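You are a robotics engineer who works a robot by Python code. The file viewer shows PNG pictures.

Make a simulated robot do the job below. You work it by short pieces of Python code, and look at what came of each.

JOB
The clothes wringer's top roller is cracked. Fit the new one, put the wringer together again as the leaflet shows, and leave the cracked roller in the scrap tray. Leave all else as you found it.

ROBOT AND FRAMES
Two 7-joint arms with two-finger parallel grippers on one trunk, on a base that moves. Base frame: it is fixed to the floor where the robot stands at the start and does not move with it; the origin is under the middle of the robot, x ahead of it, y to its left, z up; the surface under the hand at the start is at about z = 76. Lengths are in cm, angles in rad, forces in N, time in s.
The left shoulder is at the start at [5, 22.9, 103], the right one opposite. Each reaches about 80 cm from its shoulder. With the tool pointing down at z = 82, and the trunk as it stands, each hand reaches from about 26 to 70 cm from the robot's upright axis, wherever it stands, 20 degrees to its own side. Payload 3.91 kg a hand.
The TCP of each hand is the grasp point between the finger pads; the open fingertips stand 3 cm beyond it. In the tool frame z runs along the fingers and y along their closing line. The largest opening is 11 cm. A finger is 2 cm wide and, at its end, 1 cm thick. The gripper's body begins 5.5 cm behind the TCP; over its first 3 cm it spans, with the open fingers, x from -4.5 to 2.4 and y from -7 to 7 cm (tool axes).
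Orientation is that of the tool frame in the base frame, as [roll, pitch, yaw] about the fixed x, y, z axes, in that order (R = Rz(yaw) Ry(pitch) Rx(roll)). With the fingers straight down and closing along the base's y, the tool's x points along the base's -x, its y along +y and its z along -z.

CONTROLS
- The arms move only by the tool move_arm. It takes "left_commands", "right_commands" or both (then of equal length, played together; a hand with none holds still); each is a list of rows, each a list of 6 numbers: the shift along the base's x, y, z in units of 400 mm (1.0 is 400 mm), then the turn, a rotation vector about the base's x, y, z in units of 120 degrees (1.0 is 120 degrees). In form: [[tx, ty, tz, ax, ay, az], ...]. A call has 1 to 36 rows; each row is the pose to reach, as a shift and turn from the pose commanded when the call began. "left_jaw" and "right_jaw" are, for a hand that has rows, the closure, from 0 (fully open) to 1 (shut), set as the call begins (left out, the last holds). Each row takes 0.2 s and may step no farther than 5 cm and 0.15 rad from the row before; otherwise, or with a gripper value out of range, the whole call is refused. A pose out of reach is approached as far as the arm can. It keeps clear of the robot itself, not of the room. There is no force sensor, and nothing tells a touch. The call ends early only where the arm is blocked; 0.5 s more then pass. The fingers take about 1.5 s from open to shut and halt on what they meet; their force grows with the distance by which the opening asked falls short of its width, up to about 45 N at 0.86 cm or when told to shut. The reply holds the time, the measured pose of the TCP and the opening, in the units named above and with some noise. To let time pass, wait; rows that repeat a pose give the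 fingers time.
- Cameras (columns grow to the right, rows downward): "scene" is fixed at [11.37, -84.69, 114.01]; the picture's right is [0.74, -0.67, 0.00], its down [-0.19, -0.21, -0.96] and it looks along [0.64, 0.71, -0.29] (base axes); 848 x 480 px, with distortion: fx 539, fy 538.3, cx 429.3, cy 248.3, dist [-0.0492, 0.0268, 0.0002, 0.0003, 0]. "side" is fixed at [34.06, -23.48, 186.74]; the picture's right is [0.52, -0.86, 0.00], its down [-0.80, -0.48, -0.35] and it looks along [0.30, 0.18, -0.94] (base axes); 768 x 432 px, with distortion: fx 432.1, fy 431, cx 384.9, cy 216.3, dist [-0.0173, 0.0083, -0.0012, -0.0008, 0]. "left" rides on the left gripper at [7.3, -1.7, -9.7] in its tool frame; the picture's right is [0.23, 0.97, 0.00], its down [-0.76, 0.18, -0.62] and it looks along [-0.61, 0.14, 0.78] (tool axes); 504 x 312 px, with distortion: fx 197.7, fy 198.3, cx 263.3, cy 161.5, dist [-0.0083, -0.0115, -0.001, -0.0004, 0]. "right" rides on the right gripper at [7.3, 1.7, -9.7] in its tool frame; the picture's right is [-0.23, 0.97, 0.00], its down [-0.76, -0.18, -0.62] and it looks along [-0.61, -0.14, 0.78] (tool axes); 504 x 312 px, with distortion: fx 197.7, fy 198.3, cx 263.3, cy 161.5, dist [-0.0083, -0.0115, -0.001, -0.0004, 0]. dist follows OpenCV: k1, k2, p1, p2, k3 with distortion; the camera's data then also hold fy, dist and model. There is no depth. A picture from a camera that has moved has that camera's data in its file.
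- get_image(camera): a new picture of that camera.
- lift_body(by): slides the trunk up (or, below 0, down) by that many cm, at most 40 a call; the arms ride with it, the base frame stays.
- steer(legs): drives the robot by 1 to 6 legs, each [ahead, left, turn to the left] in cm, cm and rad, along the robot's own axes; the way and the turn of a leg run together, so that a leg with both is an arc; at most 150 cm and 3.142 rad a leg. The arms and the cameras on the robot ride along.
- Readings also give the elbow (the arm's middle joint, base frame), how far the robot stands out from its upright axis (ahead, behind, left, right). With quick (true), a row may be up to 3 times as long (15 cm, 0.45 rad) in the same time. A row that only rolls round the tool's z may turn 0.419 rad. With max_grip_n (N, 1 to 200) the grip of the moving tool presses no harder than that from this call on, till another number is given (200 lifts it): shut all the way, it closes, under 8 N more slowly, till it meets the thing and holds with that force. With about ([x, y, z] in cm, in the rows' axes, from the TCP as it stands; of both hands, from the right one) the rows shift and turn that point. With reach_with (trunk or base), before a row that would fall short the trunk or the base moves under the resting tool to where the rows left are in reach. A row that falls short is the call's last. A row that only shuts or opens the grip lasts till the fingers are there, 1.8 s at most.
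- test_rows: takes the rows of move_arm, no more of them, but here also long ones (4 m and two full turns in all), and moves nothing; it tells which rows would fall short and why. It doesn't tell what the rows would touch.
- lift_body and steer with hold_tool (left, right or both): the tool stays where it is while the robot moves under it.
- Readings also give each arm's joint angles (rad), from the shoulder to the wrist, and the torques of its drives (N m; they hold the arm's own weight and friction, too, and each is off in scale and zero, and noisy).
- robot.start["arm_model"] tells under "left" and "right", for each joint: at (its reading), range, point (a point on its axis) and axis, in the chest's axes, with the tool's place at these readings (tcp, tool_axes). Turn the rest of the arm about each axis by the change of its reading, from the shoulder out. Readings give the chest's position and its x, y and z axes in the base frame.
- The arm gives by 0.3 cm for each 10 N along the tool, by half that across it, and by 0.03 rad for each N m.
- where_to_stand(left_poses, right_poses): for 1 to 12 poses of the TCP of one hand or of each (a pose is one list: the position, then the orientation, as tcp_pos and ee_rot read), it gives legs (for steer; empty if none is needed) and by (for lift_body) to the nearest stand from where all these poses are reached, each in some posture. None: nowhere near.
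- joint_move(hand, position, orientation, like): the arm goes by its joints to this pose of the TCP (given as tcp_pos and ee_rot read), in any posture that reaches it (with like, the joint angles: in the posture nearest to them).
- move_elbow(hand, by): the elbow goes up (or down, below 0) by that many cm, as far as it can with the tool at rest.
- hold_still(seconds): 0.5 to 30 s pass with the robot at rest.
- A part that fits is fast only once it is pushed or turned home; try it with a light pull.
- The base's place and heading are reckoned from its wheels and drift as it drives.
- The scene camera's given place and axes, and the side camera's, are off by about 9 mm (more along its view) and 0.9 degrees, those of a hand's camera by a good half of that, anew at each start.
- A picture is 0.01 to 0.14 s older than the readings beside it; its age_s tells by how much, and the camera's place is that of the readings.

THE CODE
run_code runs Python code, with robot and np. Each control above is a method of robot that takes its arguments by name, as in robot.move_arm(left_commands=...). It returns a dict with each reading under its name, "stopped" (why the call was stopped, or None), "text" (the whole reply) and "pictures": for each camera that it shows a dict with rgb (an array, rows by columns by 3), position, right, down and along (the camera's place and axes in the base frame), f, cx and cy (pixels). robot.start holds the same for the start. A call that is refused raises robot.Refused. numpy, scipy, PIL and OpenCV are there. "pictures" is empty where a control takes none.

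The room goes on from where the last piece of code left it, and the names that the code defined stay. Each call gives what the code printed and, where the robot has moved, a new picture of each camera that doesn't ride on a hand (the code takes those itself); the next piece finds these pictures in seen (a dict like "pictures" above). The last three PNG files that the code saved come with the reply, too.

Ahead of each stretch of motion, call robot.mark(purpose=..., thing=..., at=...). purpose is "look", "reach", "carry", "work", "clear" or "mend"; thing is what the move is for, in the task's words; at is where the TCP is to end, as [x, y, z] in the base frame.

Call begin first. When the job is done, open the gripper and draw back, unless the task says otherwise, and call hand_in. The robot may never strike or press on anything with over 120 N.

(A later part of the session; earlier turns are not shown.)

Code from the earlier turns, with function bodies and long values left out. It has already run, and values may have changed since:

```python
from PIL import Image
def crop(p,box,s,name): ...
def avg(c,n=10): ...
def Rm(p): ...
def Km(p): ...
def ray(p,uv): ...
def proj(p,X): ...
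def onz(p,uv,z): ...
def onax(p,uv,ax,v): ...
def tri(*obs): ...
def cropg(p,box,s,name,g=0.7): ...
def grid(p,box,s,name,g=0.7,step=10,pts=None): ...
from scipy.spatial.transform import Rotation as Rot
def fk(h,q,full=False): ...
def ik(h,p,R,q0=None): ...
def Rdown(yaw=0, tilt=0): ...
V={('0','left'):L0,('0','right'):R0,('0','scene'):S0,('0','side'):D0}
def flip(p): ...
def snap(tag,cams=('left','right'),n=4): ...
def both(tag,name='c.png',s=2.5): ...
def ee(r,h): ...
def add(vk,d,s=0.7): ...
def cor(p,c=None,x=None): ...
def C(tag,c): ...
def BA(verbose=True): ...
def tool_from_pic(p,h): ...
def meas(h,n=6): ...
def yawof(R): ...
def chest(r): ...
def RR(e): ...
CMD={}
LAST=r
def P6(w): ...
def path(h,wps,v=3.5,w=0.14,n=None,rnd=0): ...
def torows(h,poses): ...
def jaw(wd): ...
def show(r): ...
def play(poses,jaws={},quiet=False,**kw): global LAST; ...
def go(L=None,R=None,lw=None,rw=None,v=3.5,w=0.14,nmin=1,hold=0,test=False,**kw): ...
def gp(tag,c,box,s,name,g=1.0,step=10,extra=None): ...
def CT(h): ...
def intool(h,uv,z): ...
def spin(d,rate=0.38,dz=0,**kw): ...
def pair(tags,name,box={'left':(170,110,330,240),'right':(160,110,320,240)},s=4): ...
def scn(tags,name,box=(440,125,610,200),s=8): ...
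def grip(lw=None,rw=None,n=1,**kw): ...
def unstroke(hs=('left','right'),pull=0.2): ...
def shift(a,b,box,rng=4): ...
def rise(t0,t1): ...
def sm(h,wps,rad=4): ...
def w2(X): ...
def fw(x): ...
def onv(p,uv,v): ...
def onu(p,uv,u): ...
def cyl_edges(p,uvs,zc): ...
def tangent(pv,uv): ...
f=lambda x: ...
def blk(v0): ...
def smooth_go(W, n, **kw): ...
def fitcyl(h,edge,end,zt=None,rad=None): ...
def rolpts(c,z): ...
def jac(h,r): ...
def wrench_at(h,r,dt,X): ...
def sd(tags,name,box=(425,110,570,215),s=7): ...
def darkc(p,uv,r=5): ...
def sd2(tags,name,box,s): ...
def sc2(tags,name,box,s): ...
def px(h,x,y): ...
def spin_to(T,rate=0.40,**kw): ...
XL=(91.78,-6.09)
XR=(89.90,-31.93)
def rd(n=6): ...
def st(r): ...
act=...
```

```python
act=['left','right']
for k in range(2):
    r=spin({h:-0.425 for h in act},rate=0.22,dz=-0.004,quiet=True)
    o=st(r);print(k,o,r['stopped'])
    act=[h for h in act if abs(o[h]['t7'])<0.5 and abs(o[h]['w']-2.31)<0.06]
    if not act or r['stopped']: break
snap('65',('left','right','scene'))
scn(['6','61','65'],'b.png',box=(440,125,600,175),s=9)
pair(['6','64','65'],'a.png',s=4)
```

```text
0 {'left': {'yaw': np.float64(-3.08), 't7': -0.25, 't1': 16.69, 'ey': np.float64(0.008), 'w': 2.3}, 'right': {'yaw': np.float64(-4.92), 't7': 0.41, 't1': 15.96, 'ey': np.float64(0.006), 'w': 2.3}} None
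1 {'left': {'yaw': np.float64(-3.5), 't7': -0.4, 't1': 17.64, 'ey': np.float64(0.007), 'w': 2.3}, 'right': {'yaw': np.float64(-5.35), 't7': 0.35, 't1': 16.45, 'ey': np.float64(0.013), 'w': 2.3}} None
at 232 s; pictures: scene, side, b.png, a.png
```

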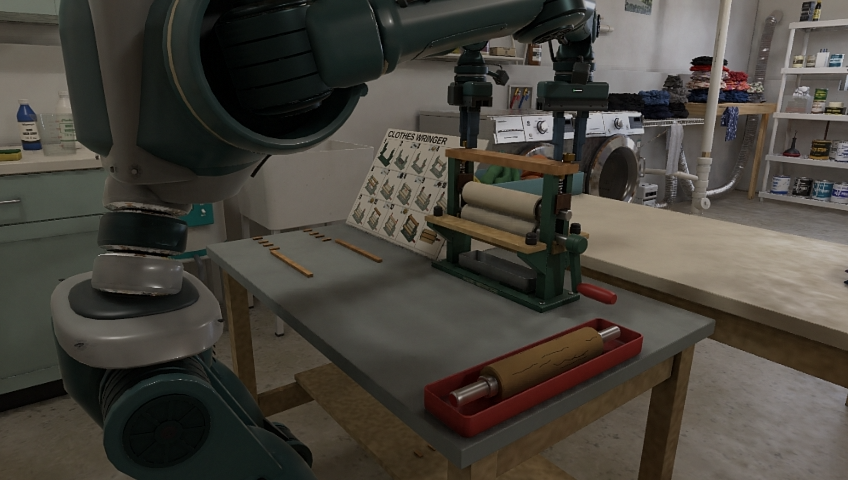

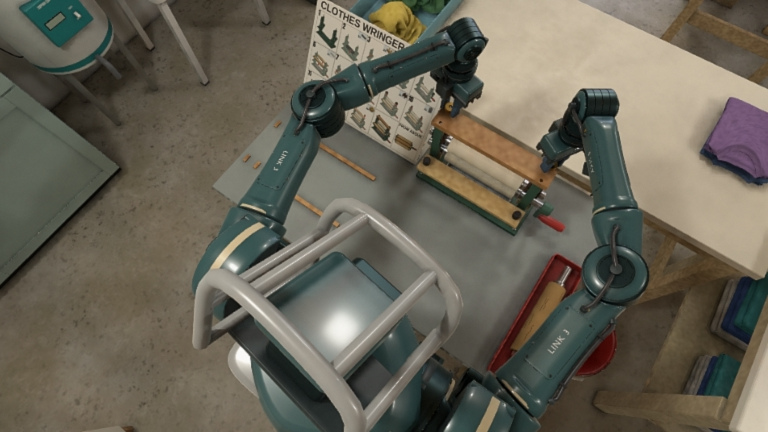

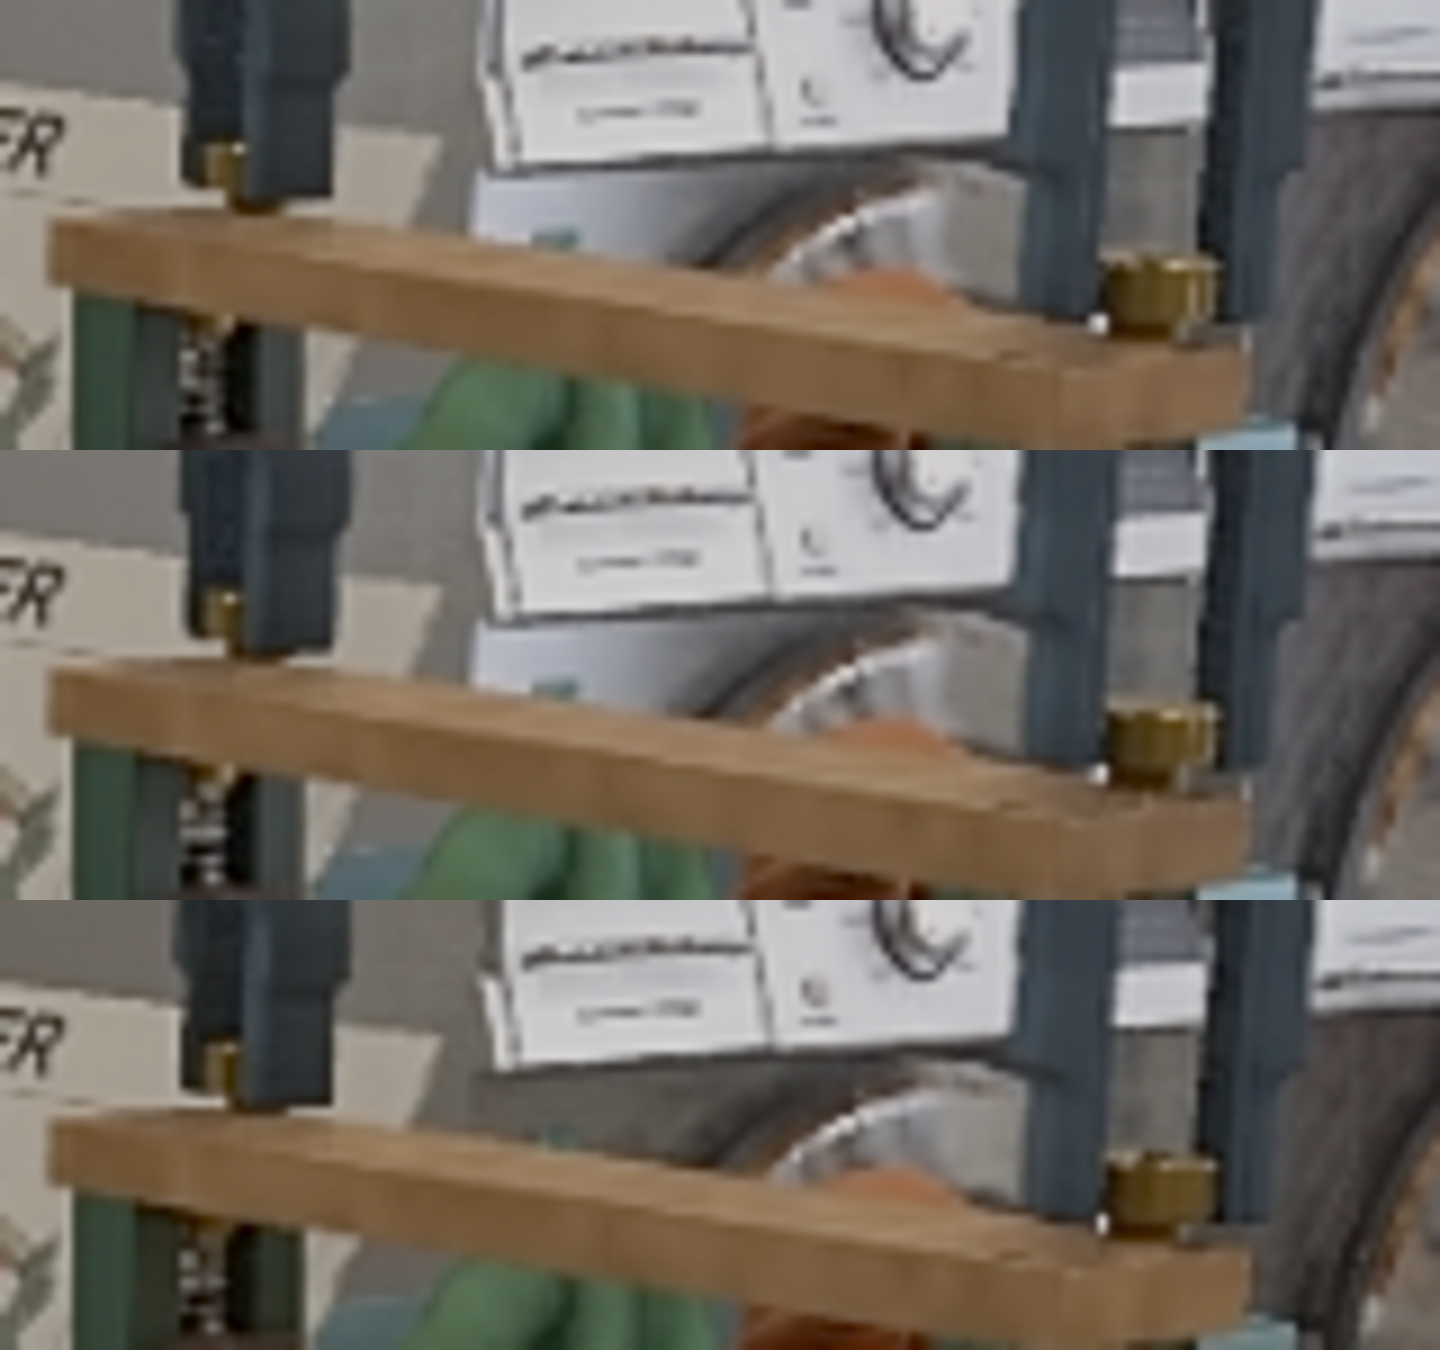

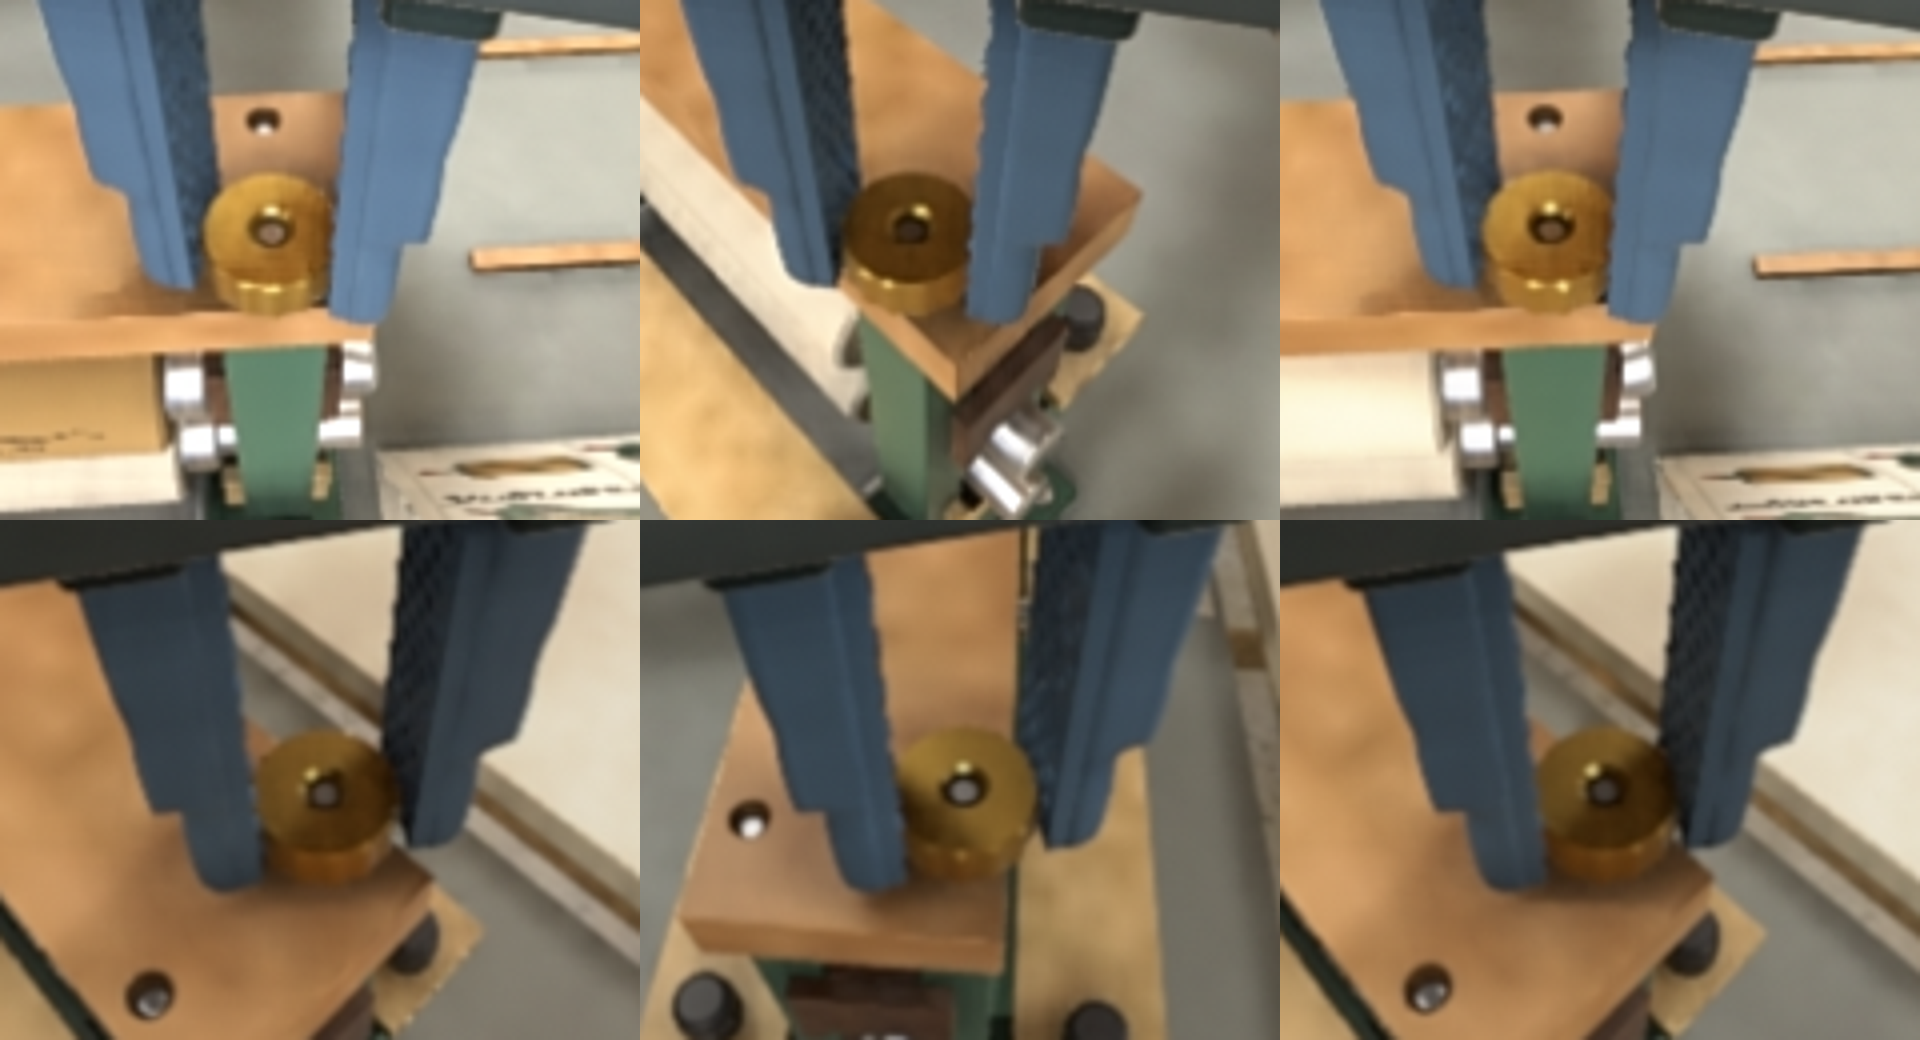

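```python
snap('66',('scene',),n=12)
def edge(tag,cols,r0,r1):
    a=V[tag,'scene']['rgb'].astype(float)[r0:r1,cols[0]:cols[1]].mean(1)
    return a
np.set_printoptions(linewidth=200,suppress=True)
for name,cols,r0,r1 in(('right',(565,572),150,166),('left',(464,467),138,148)):
    print(name,list(range(r0,r1)))
    for t in ['0','5','6','58','59','60','61','65','66']:
        if (t,'scene') in V:
            a=edge(t,cols,r0,r1)
            print(t.rjust(3),'B',a[:,2].round(0).astype(int),'R',a[:,0].round(0).astype(int))
```

```text
right [150, 151, 152, 153, 154, 155, 156, 157, 158, 159, 160, 161, 162, 163, 164, 165]
  0 B [64 62 67 70 67 10 13 14 15 18 18 13 15 42 63 48] R [ 67  70  87 109 120  65  66  65  65  66  60  46  54  89 116 104]
  5 B [64 63 70 61 54 11 12 12 14 16 16 11 13 30 44 48] R [67 70 86 90 96 56 57 56 57 58 53 40 46 69 91 99]
  6 B [67 66 70 54 53 11 13 13 13 16 17 12 14 31 49 47] R [ 71  73  85  83  93  55  56  55  56  56  53  42  49  74  98 100]
 58 B [64 68 45 17 11 14 14 14 15 16 17 35 47 38 43 47] R [76 92 81 58 54 56 55 54 53 48 44 58 72 70 83 92]
 59 B [63 65 69 33 11 12 12 12 15 15 14 18 41 37 41 47] R [ 71  83 101  76  56  57  55  53  53  46  40  41  66  69  81  92]
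 60 B [66 65 49 51 17 14 13 12 14 17 12 15 24 30 40 47] R [71 76 74 90 64 62 60 58 57 55 43 44 57 67 83 93]
 61 B [67 65 67 65 46  7 11 12 12 16 15 13 15 29 42 47] R [71 74 86 99 90 52 52 51 51 52 46 39 45 65 84 92]
 65 B [59 59 58 41 40 10 10 10 11 13 12  9  9 28 45 43] R [66 67 73 68 79 54 54 53 54 55 49 37 43 70 95 97]
 66 B [59 59 58 41 40 10 10 10 11 14 11  9  9 28 45 43] R [66 68 73 68 79 54 54 53 54 55 49 37 43 70 95 97]
left [138, 139, 140, 141, 142, 143, 144, 145, 146, 147]
  0 B [120 113  86  73  13  14  14  17  39  41] R [140 140 122 119  64  65  66  64  82  78]
  5 B [33 25 18 58 17 14 14 15 42 43] R [24 22 30 89 57 55 55 53 76 76]
  6 B [19 13  9 60 17 16 17 18 44 43] R [14 13 21 86 50 49 50 49 72 72]
 58 B [ 13  35  25  14  12  13  14  40  63 105] R [ 21  57  58  48  45  43  42  65  86 132]
 59 B [ 9 13 54 25 16 17 18 39 55 68] R [11 27 82 60 52 52 50 68 82 97]
 60 B [14 18 45 26 16 17 18 27 52 47] R [15 31 71 60 49 48 46 52 76 73]
 61 B [18 13 16 54 12 13 16 16 43 44] R [12 12 30 82 46 45 46 44 70 72]
 65 B [14  7  8 42 12 13 14 14 25 54] R [12  9 22 69 44 44 43 41 51 82]
 66 B [14  6  8 42 12 12 13 14 25 54] R [12  9 23 69 43 43 43 42 51 82]
at 232 s; pictures: none, as the robot has not moved
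```

```python
WL=[[XL[0],XL[1],111,-3.3],[72,0,113,-2.5]]
WR=[[XR[0],XR[1],111,-5.15],[70,-37,113,-4.35]]
pl=sm('left',WL,3);pr=sm('right',WR,3)
go(L=pl,R=pr,test=True)
```

```text
9 every row is in reach
at 232 s; pictures: scene, side
```

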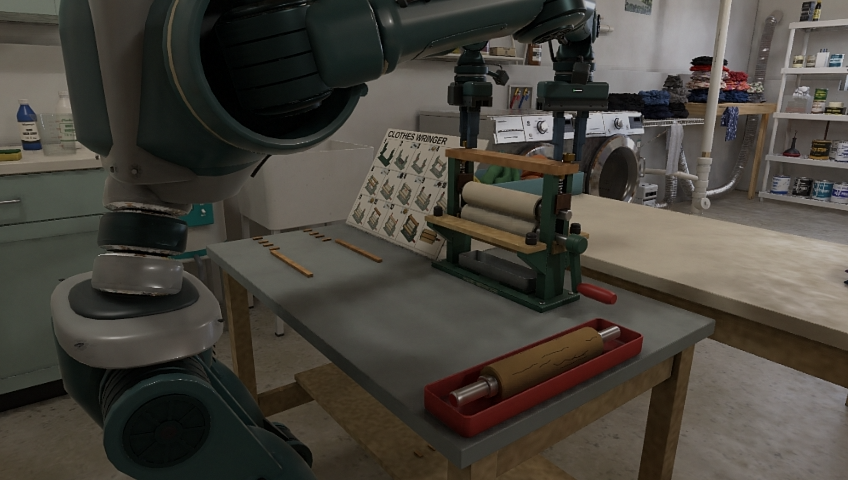

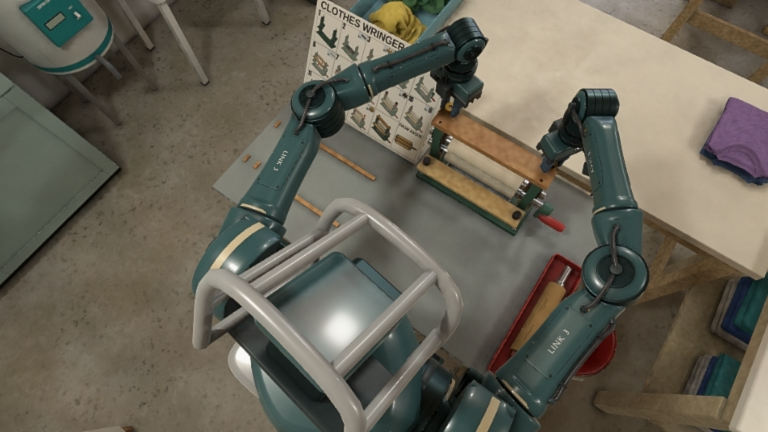

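```python
robot.mark(purpose='clear',thing='thumb nuts',at=[72,0,113])
grip(lw=4.5,rw=4.5)
go(L=pl,R=pr,lw=8,rw=8,v=3.0)
snap('67',('left','right','scene','side'),n=8)
def big(tags,cam,box,s,name,g=.7):
    Image.fromarray(np.vstack([np.array(Image.fromarray((255*(V[t,cam]['rgb']/255.)**g).astype(np.uint8)).crop(box).resize((int((box[2]-box[0])*s),int((box[3]-box[1])*s)),Image.BICUBIC)) for t in tags])).save(name)
big(['0','67'],'scene',(340,120,660,330),4,'a.png')
big(['0','67'],'side',(200,0,660,400),2,'b.png',g=.9) if ('0','side') in V else None
Image.fromarray(np.hstack([V['67','left']['rgb'],V['67','right']['rgb']])).resize((2016,624),Image.BICUBIC).save('c.png')
```

```text
L cmd [ 72.    0.  113.    0.    0.   -2.5] err [ 0.03 -0.08  0.  ] [-0.002 -0.007  0.002] w 8.0 q [1.91, 0.82, -1.49, 1.91, 1.9, -1.8, -1.28] tq [10.53, -1.82, 5.47, -2.55, 0.09, 0.15, -0.04]
R cmd [ 70.   -37.   113.     0.     0.    -4.35] err [-0.05 -0.01  0.05] [-0.002 -0.001  0.   ] w 8.0 q [2.11, 0.8, -1.75, 1.86, -1.16, 1.67, 2.18] tq [10.78, -2.61, 7.31, -3.72, 0.22, 0.2, 0.04]
t 235.4 chest [30.04, -15.04, 116.88] stopped None
at 235 s; pictures: scene, side, a.png, b.png
```

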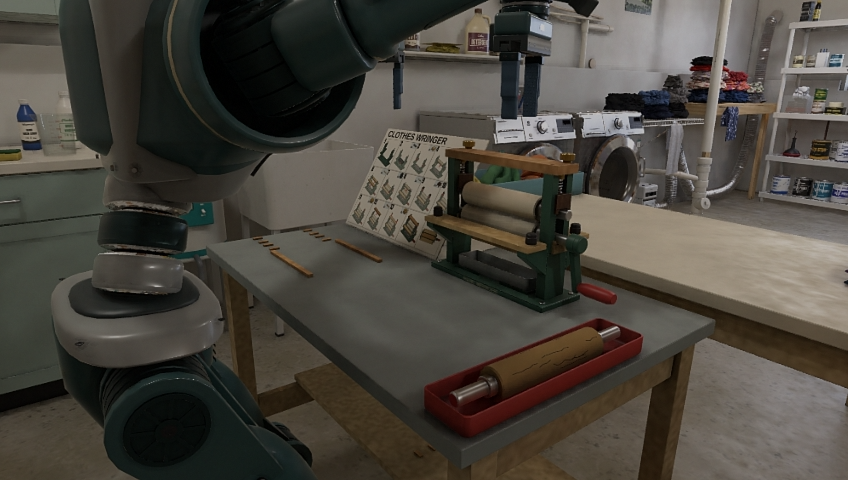

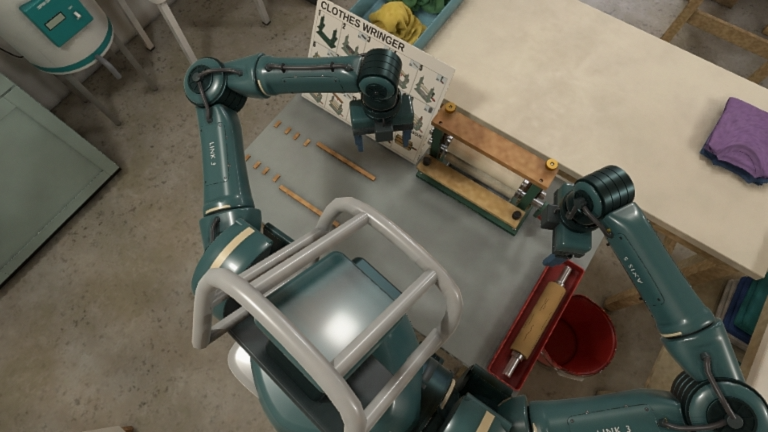

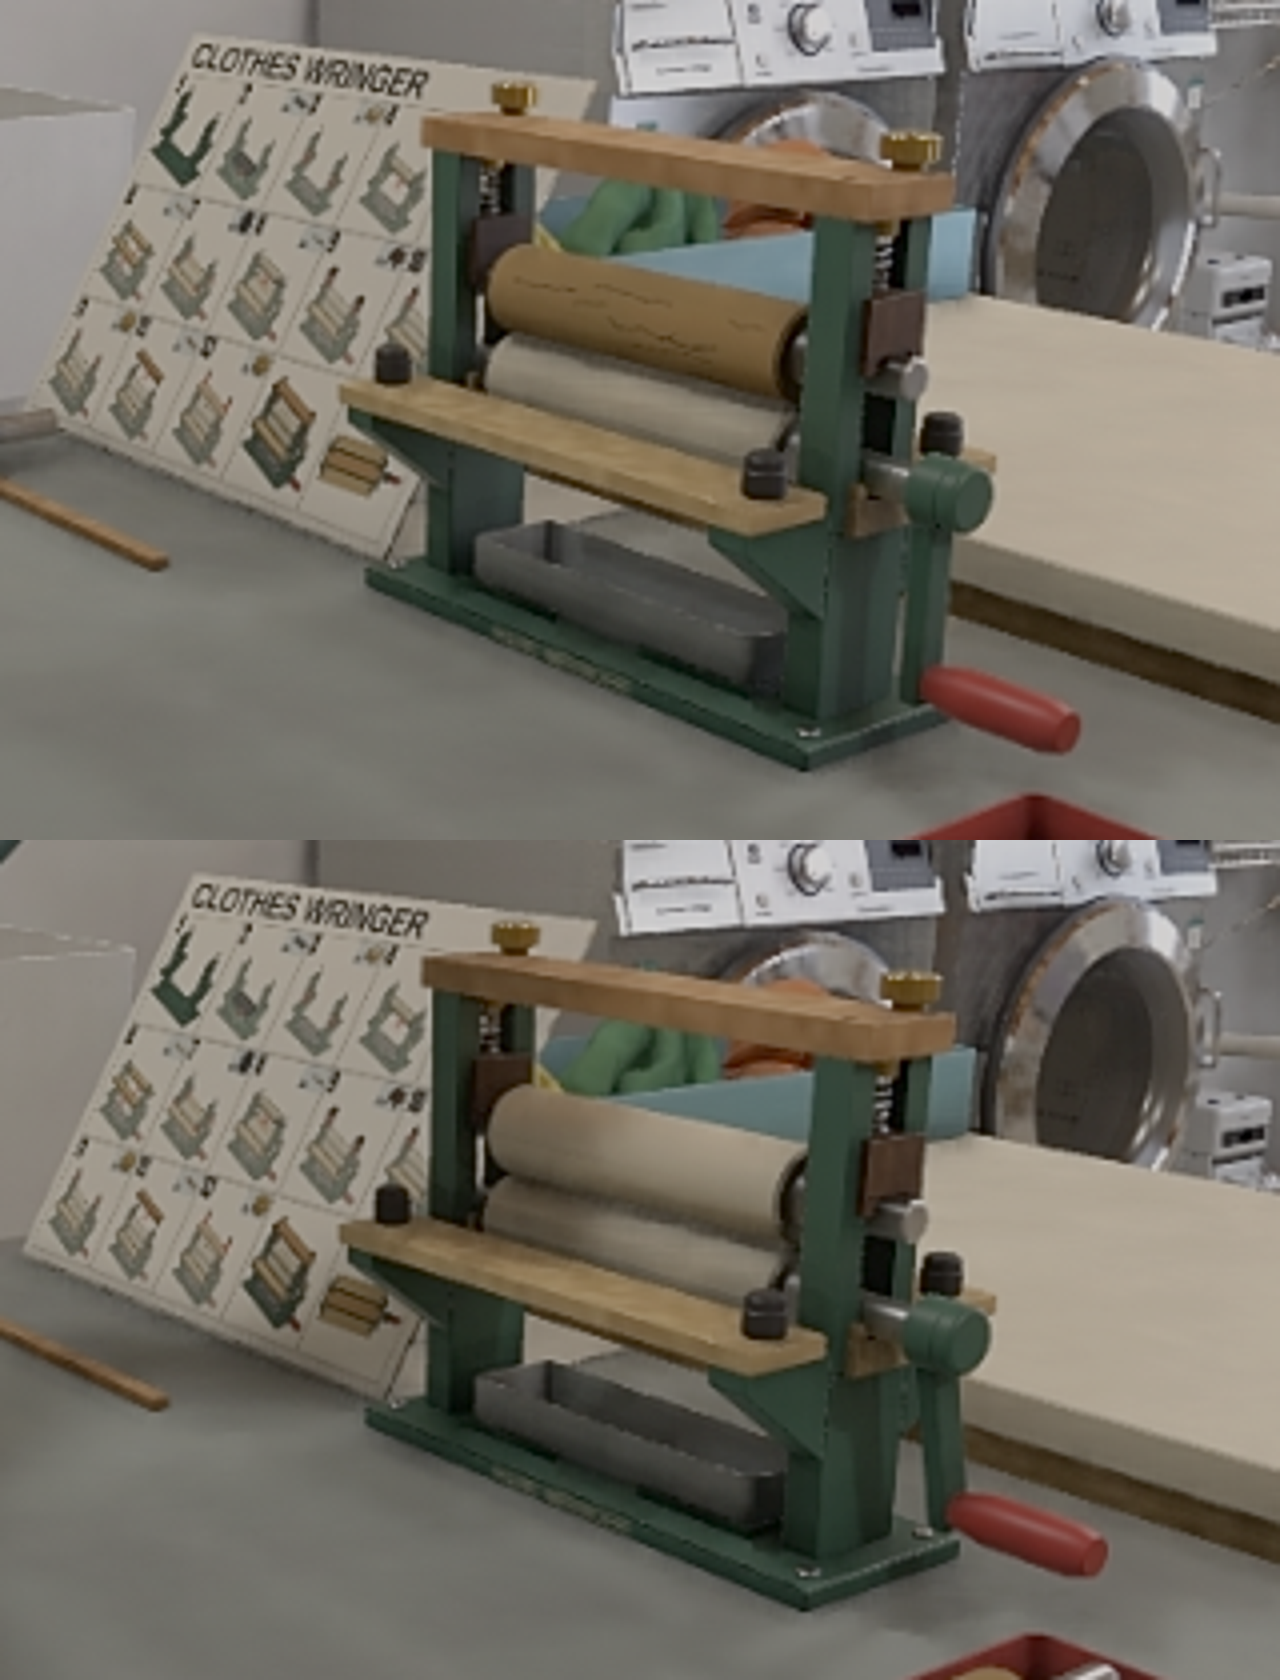

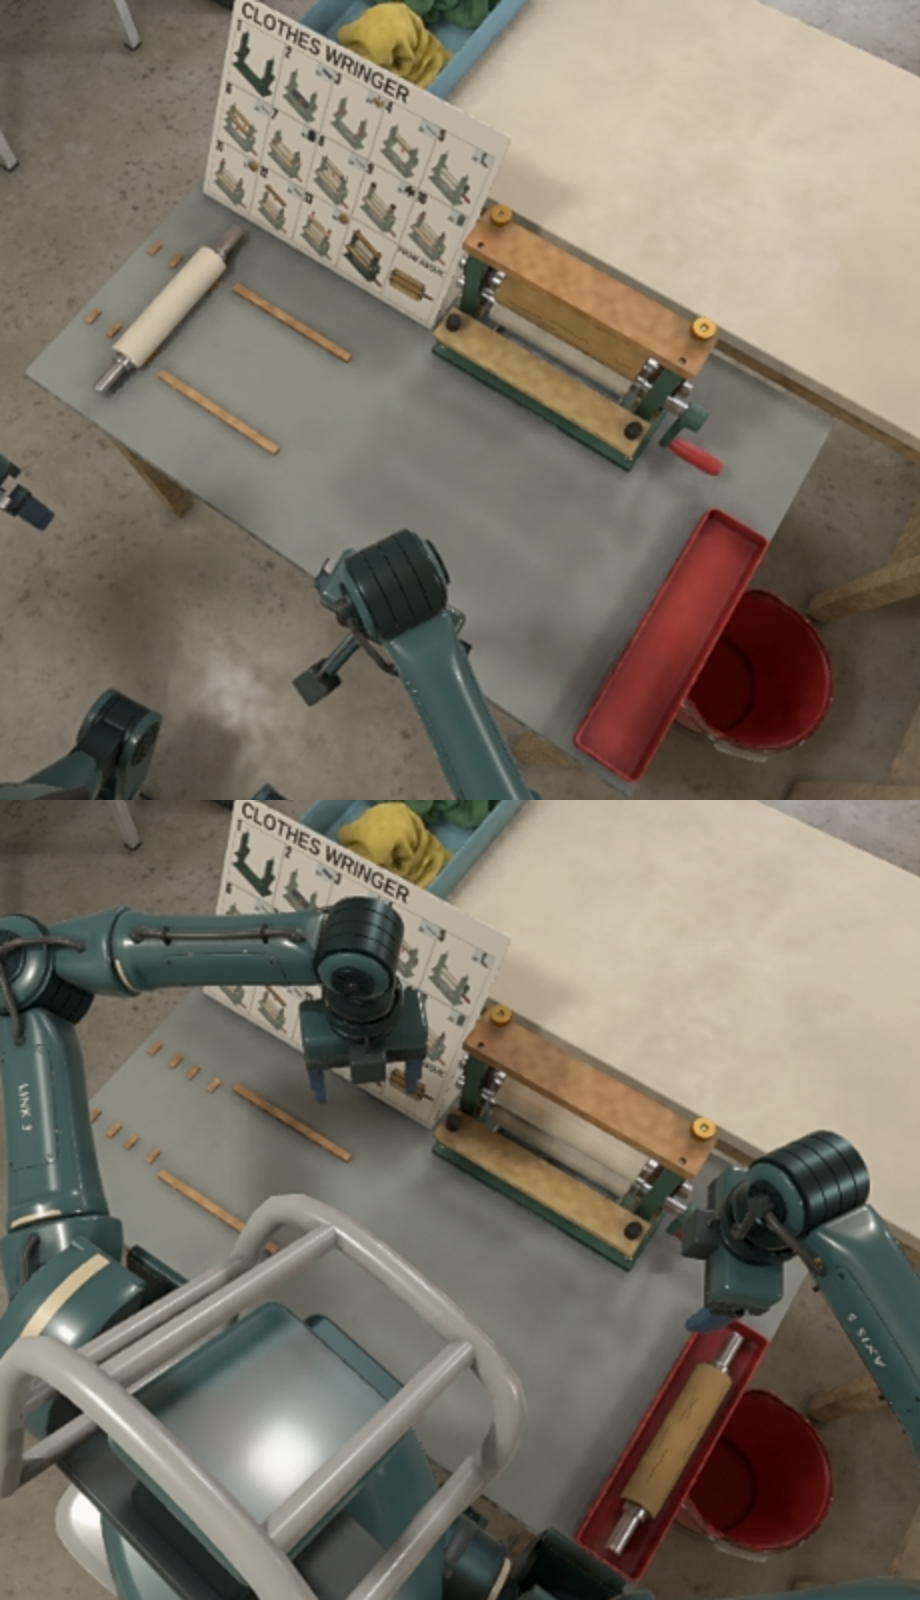

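Request:
hand_in()

```text
Handed in.
```

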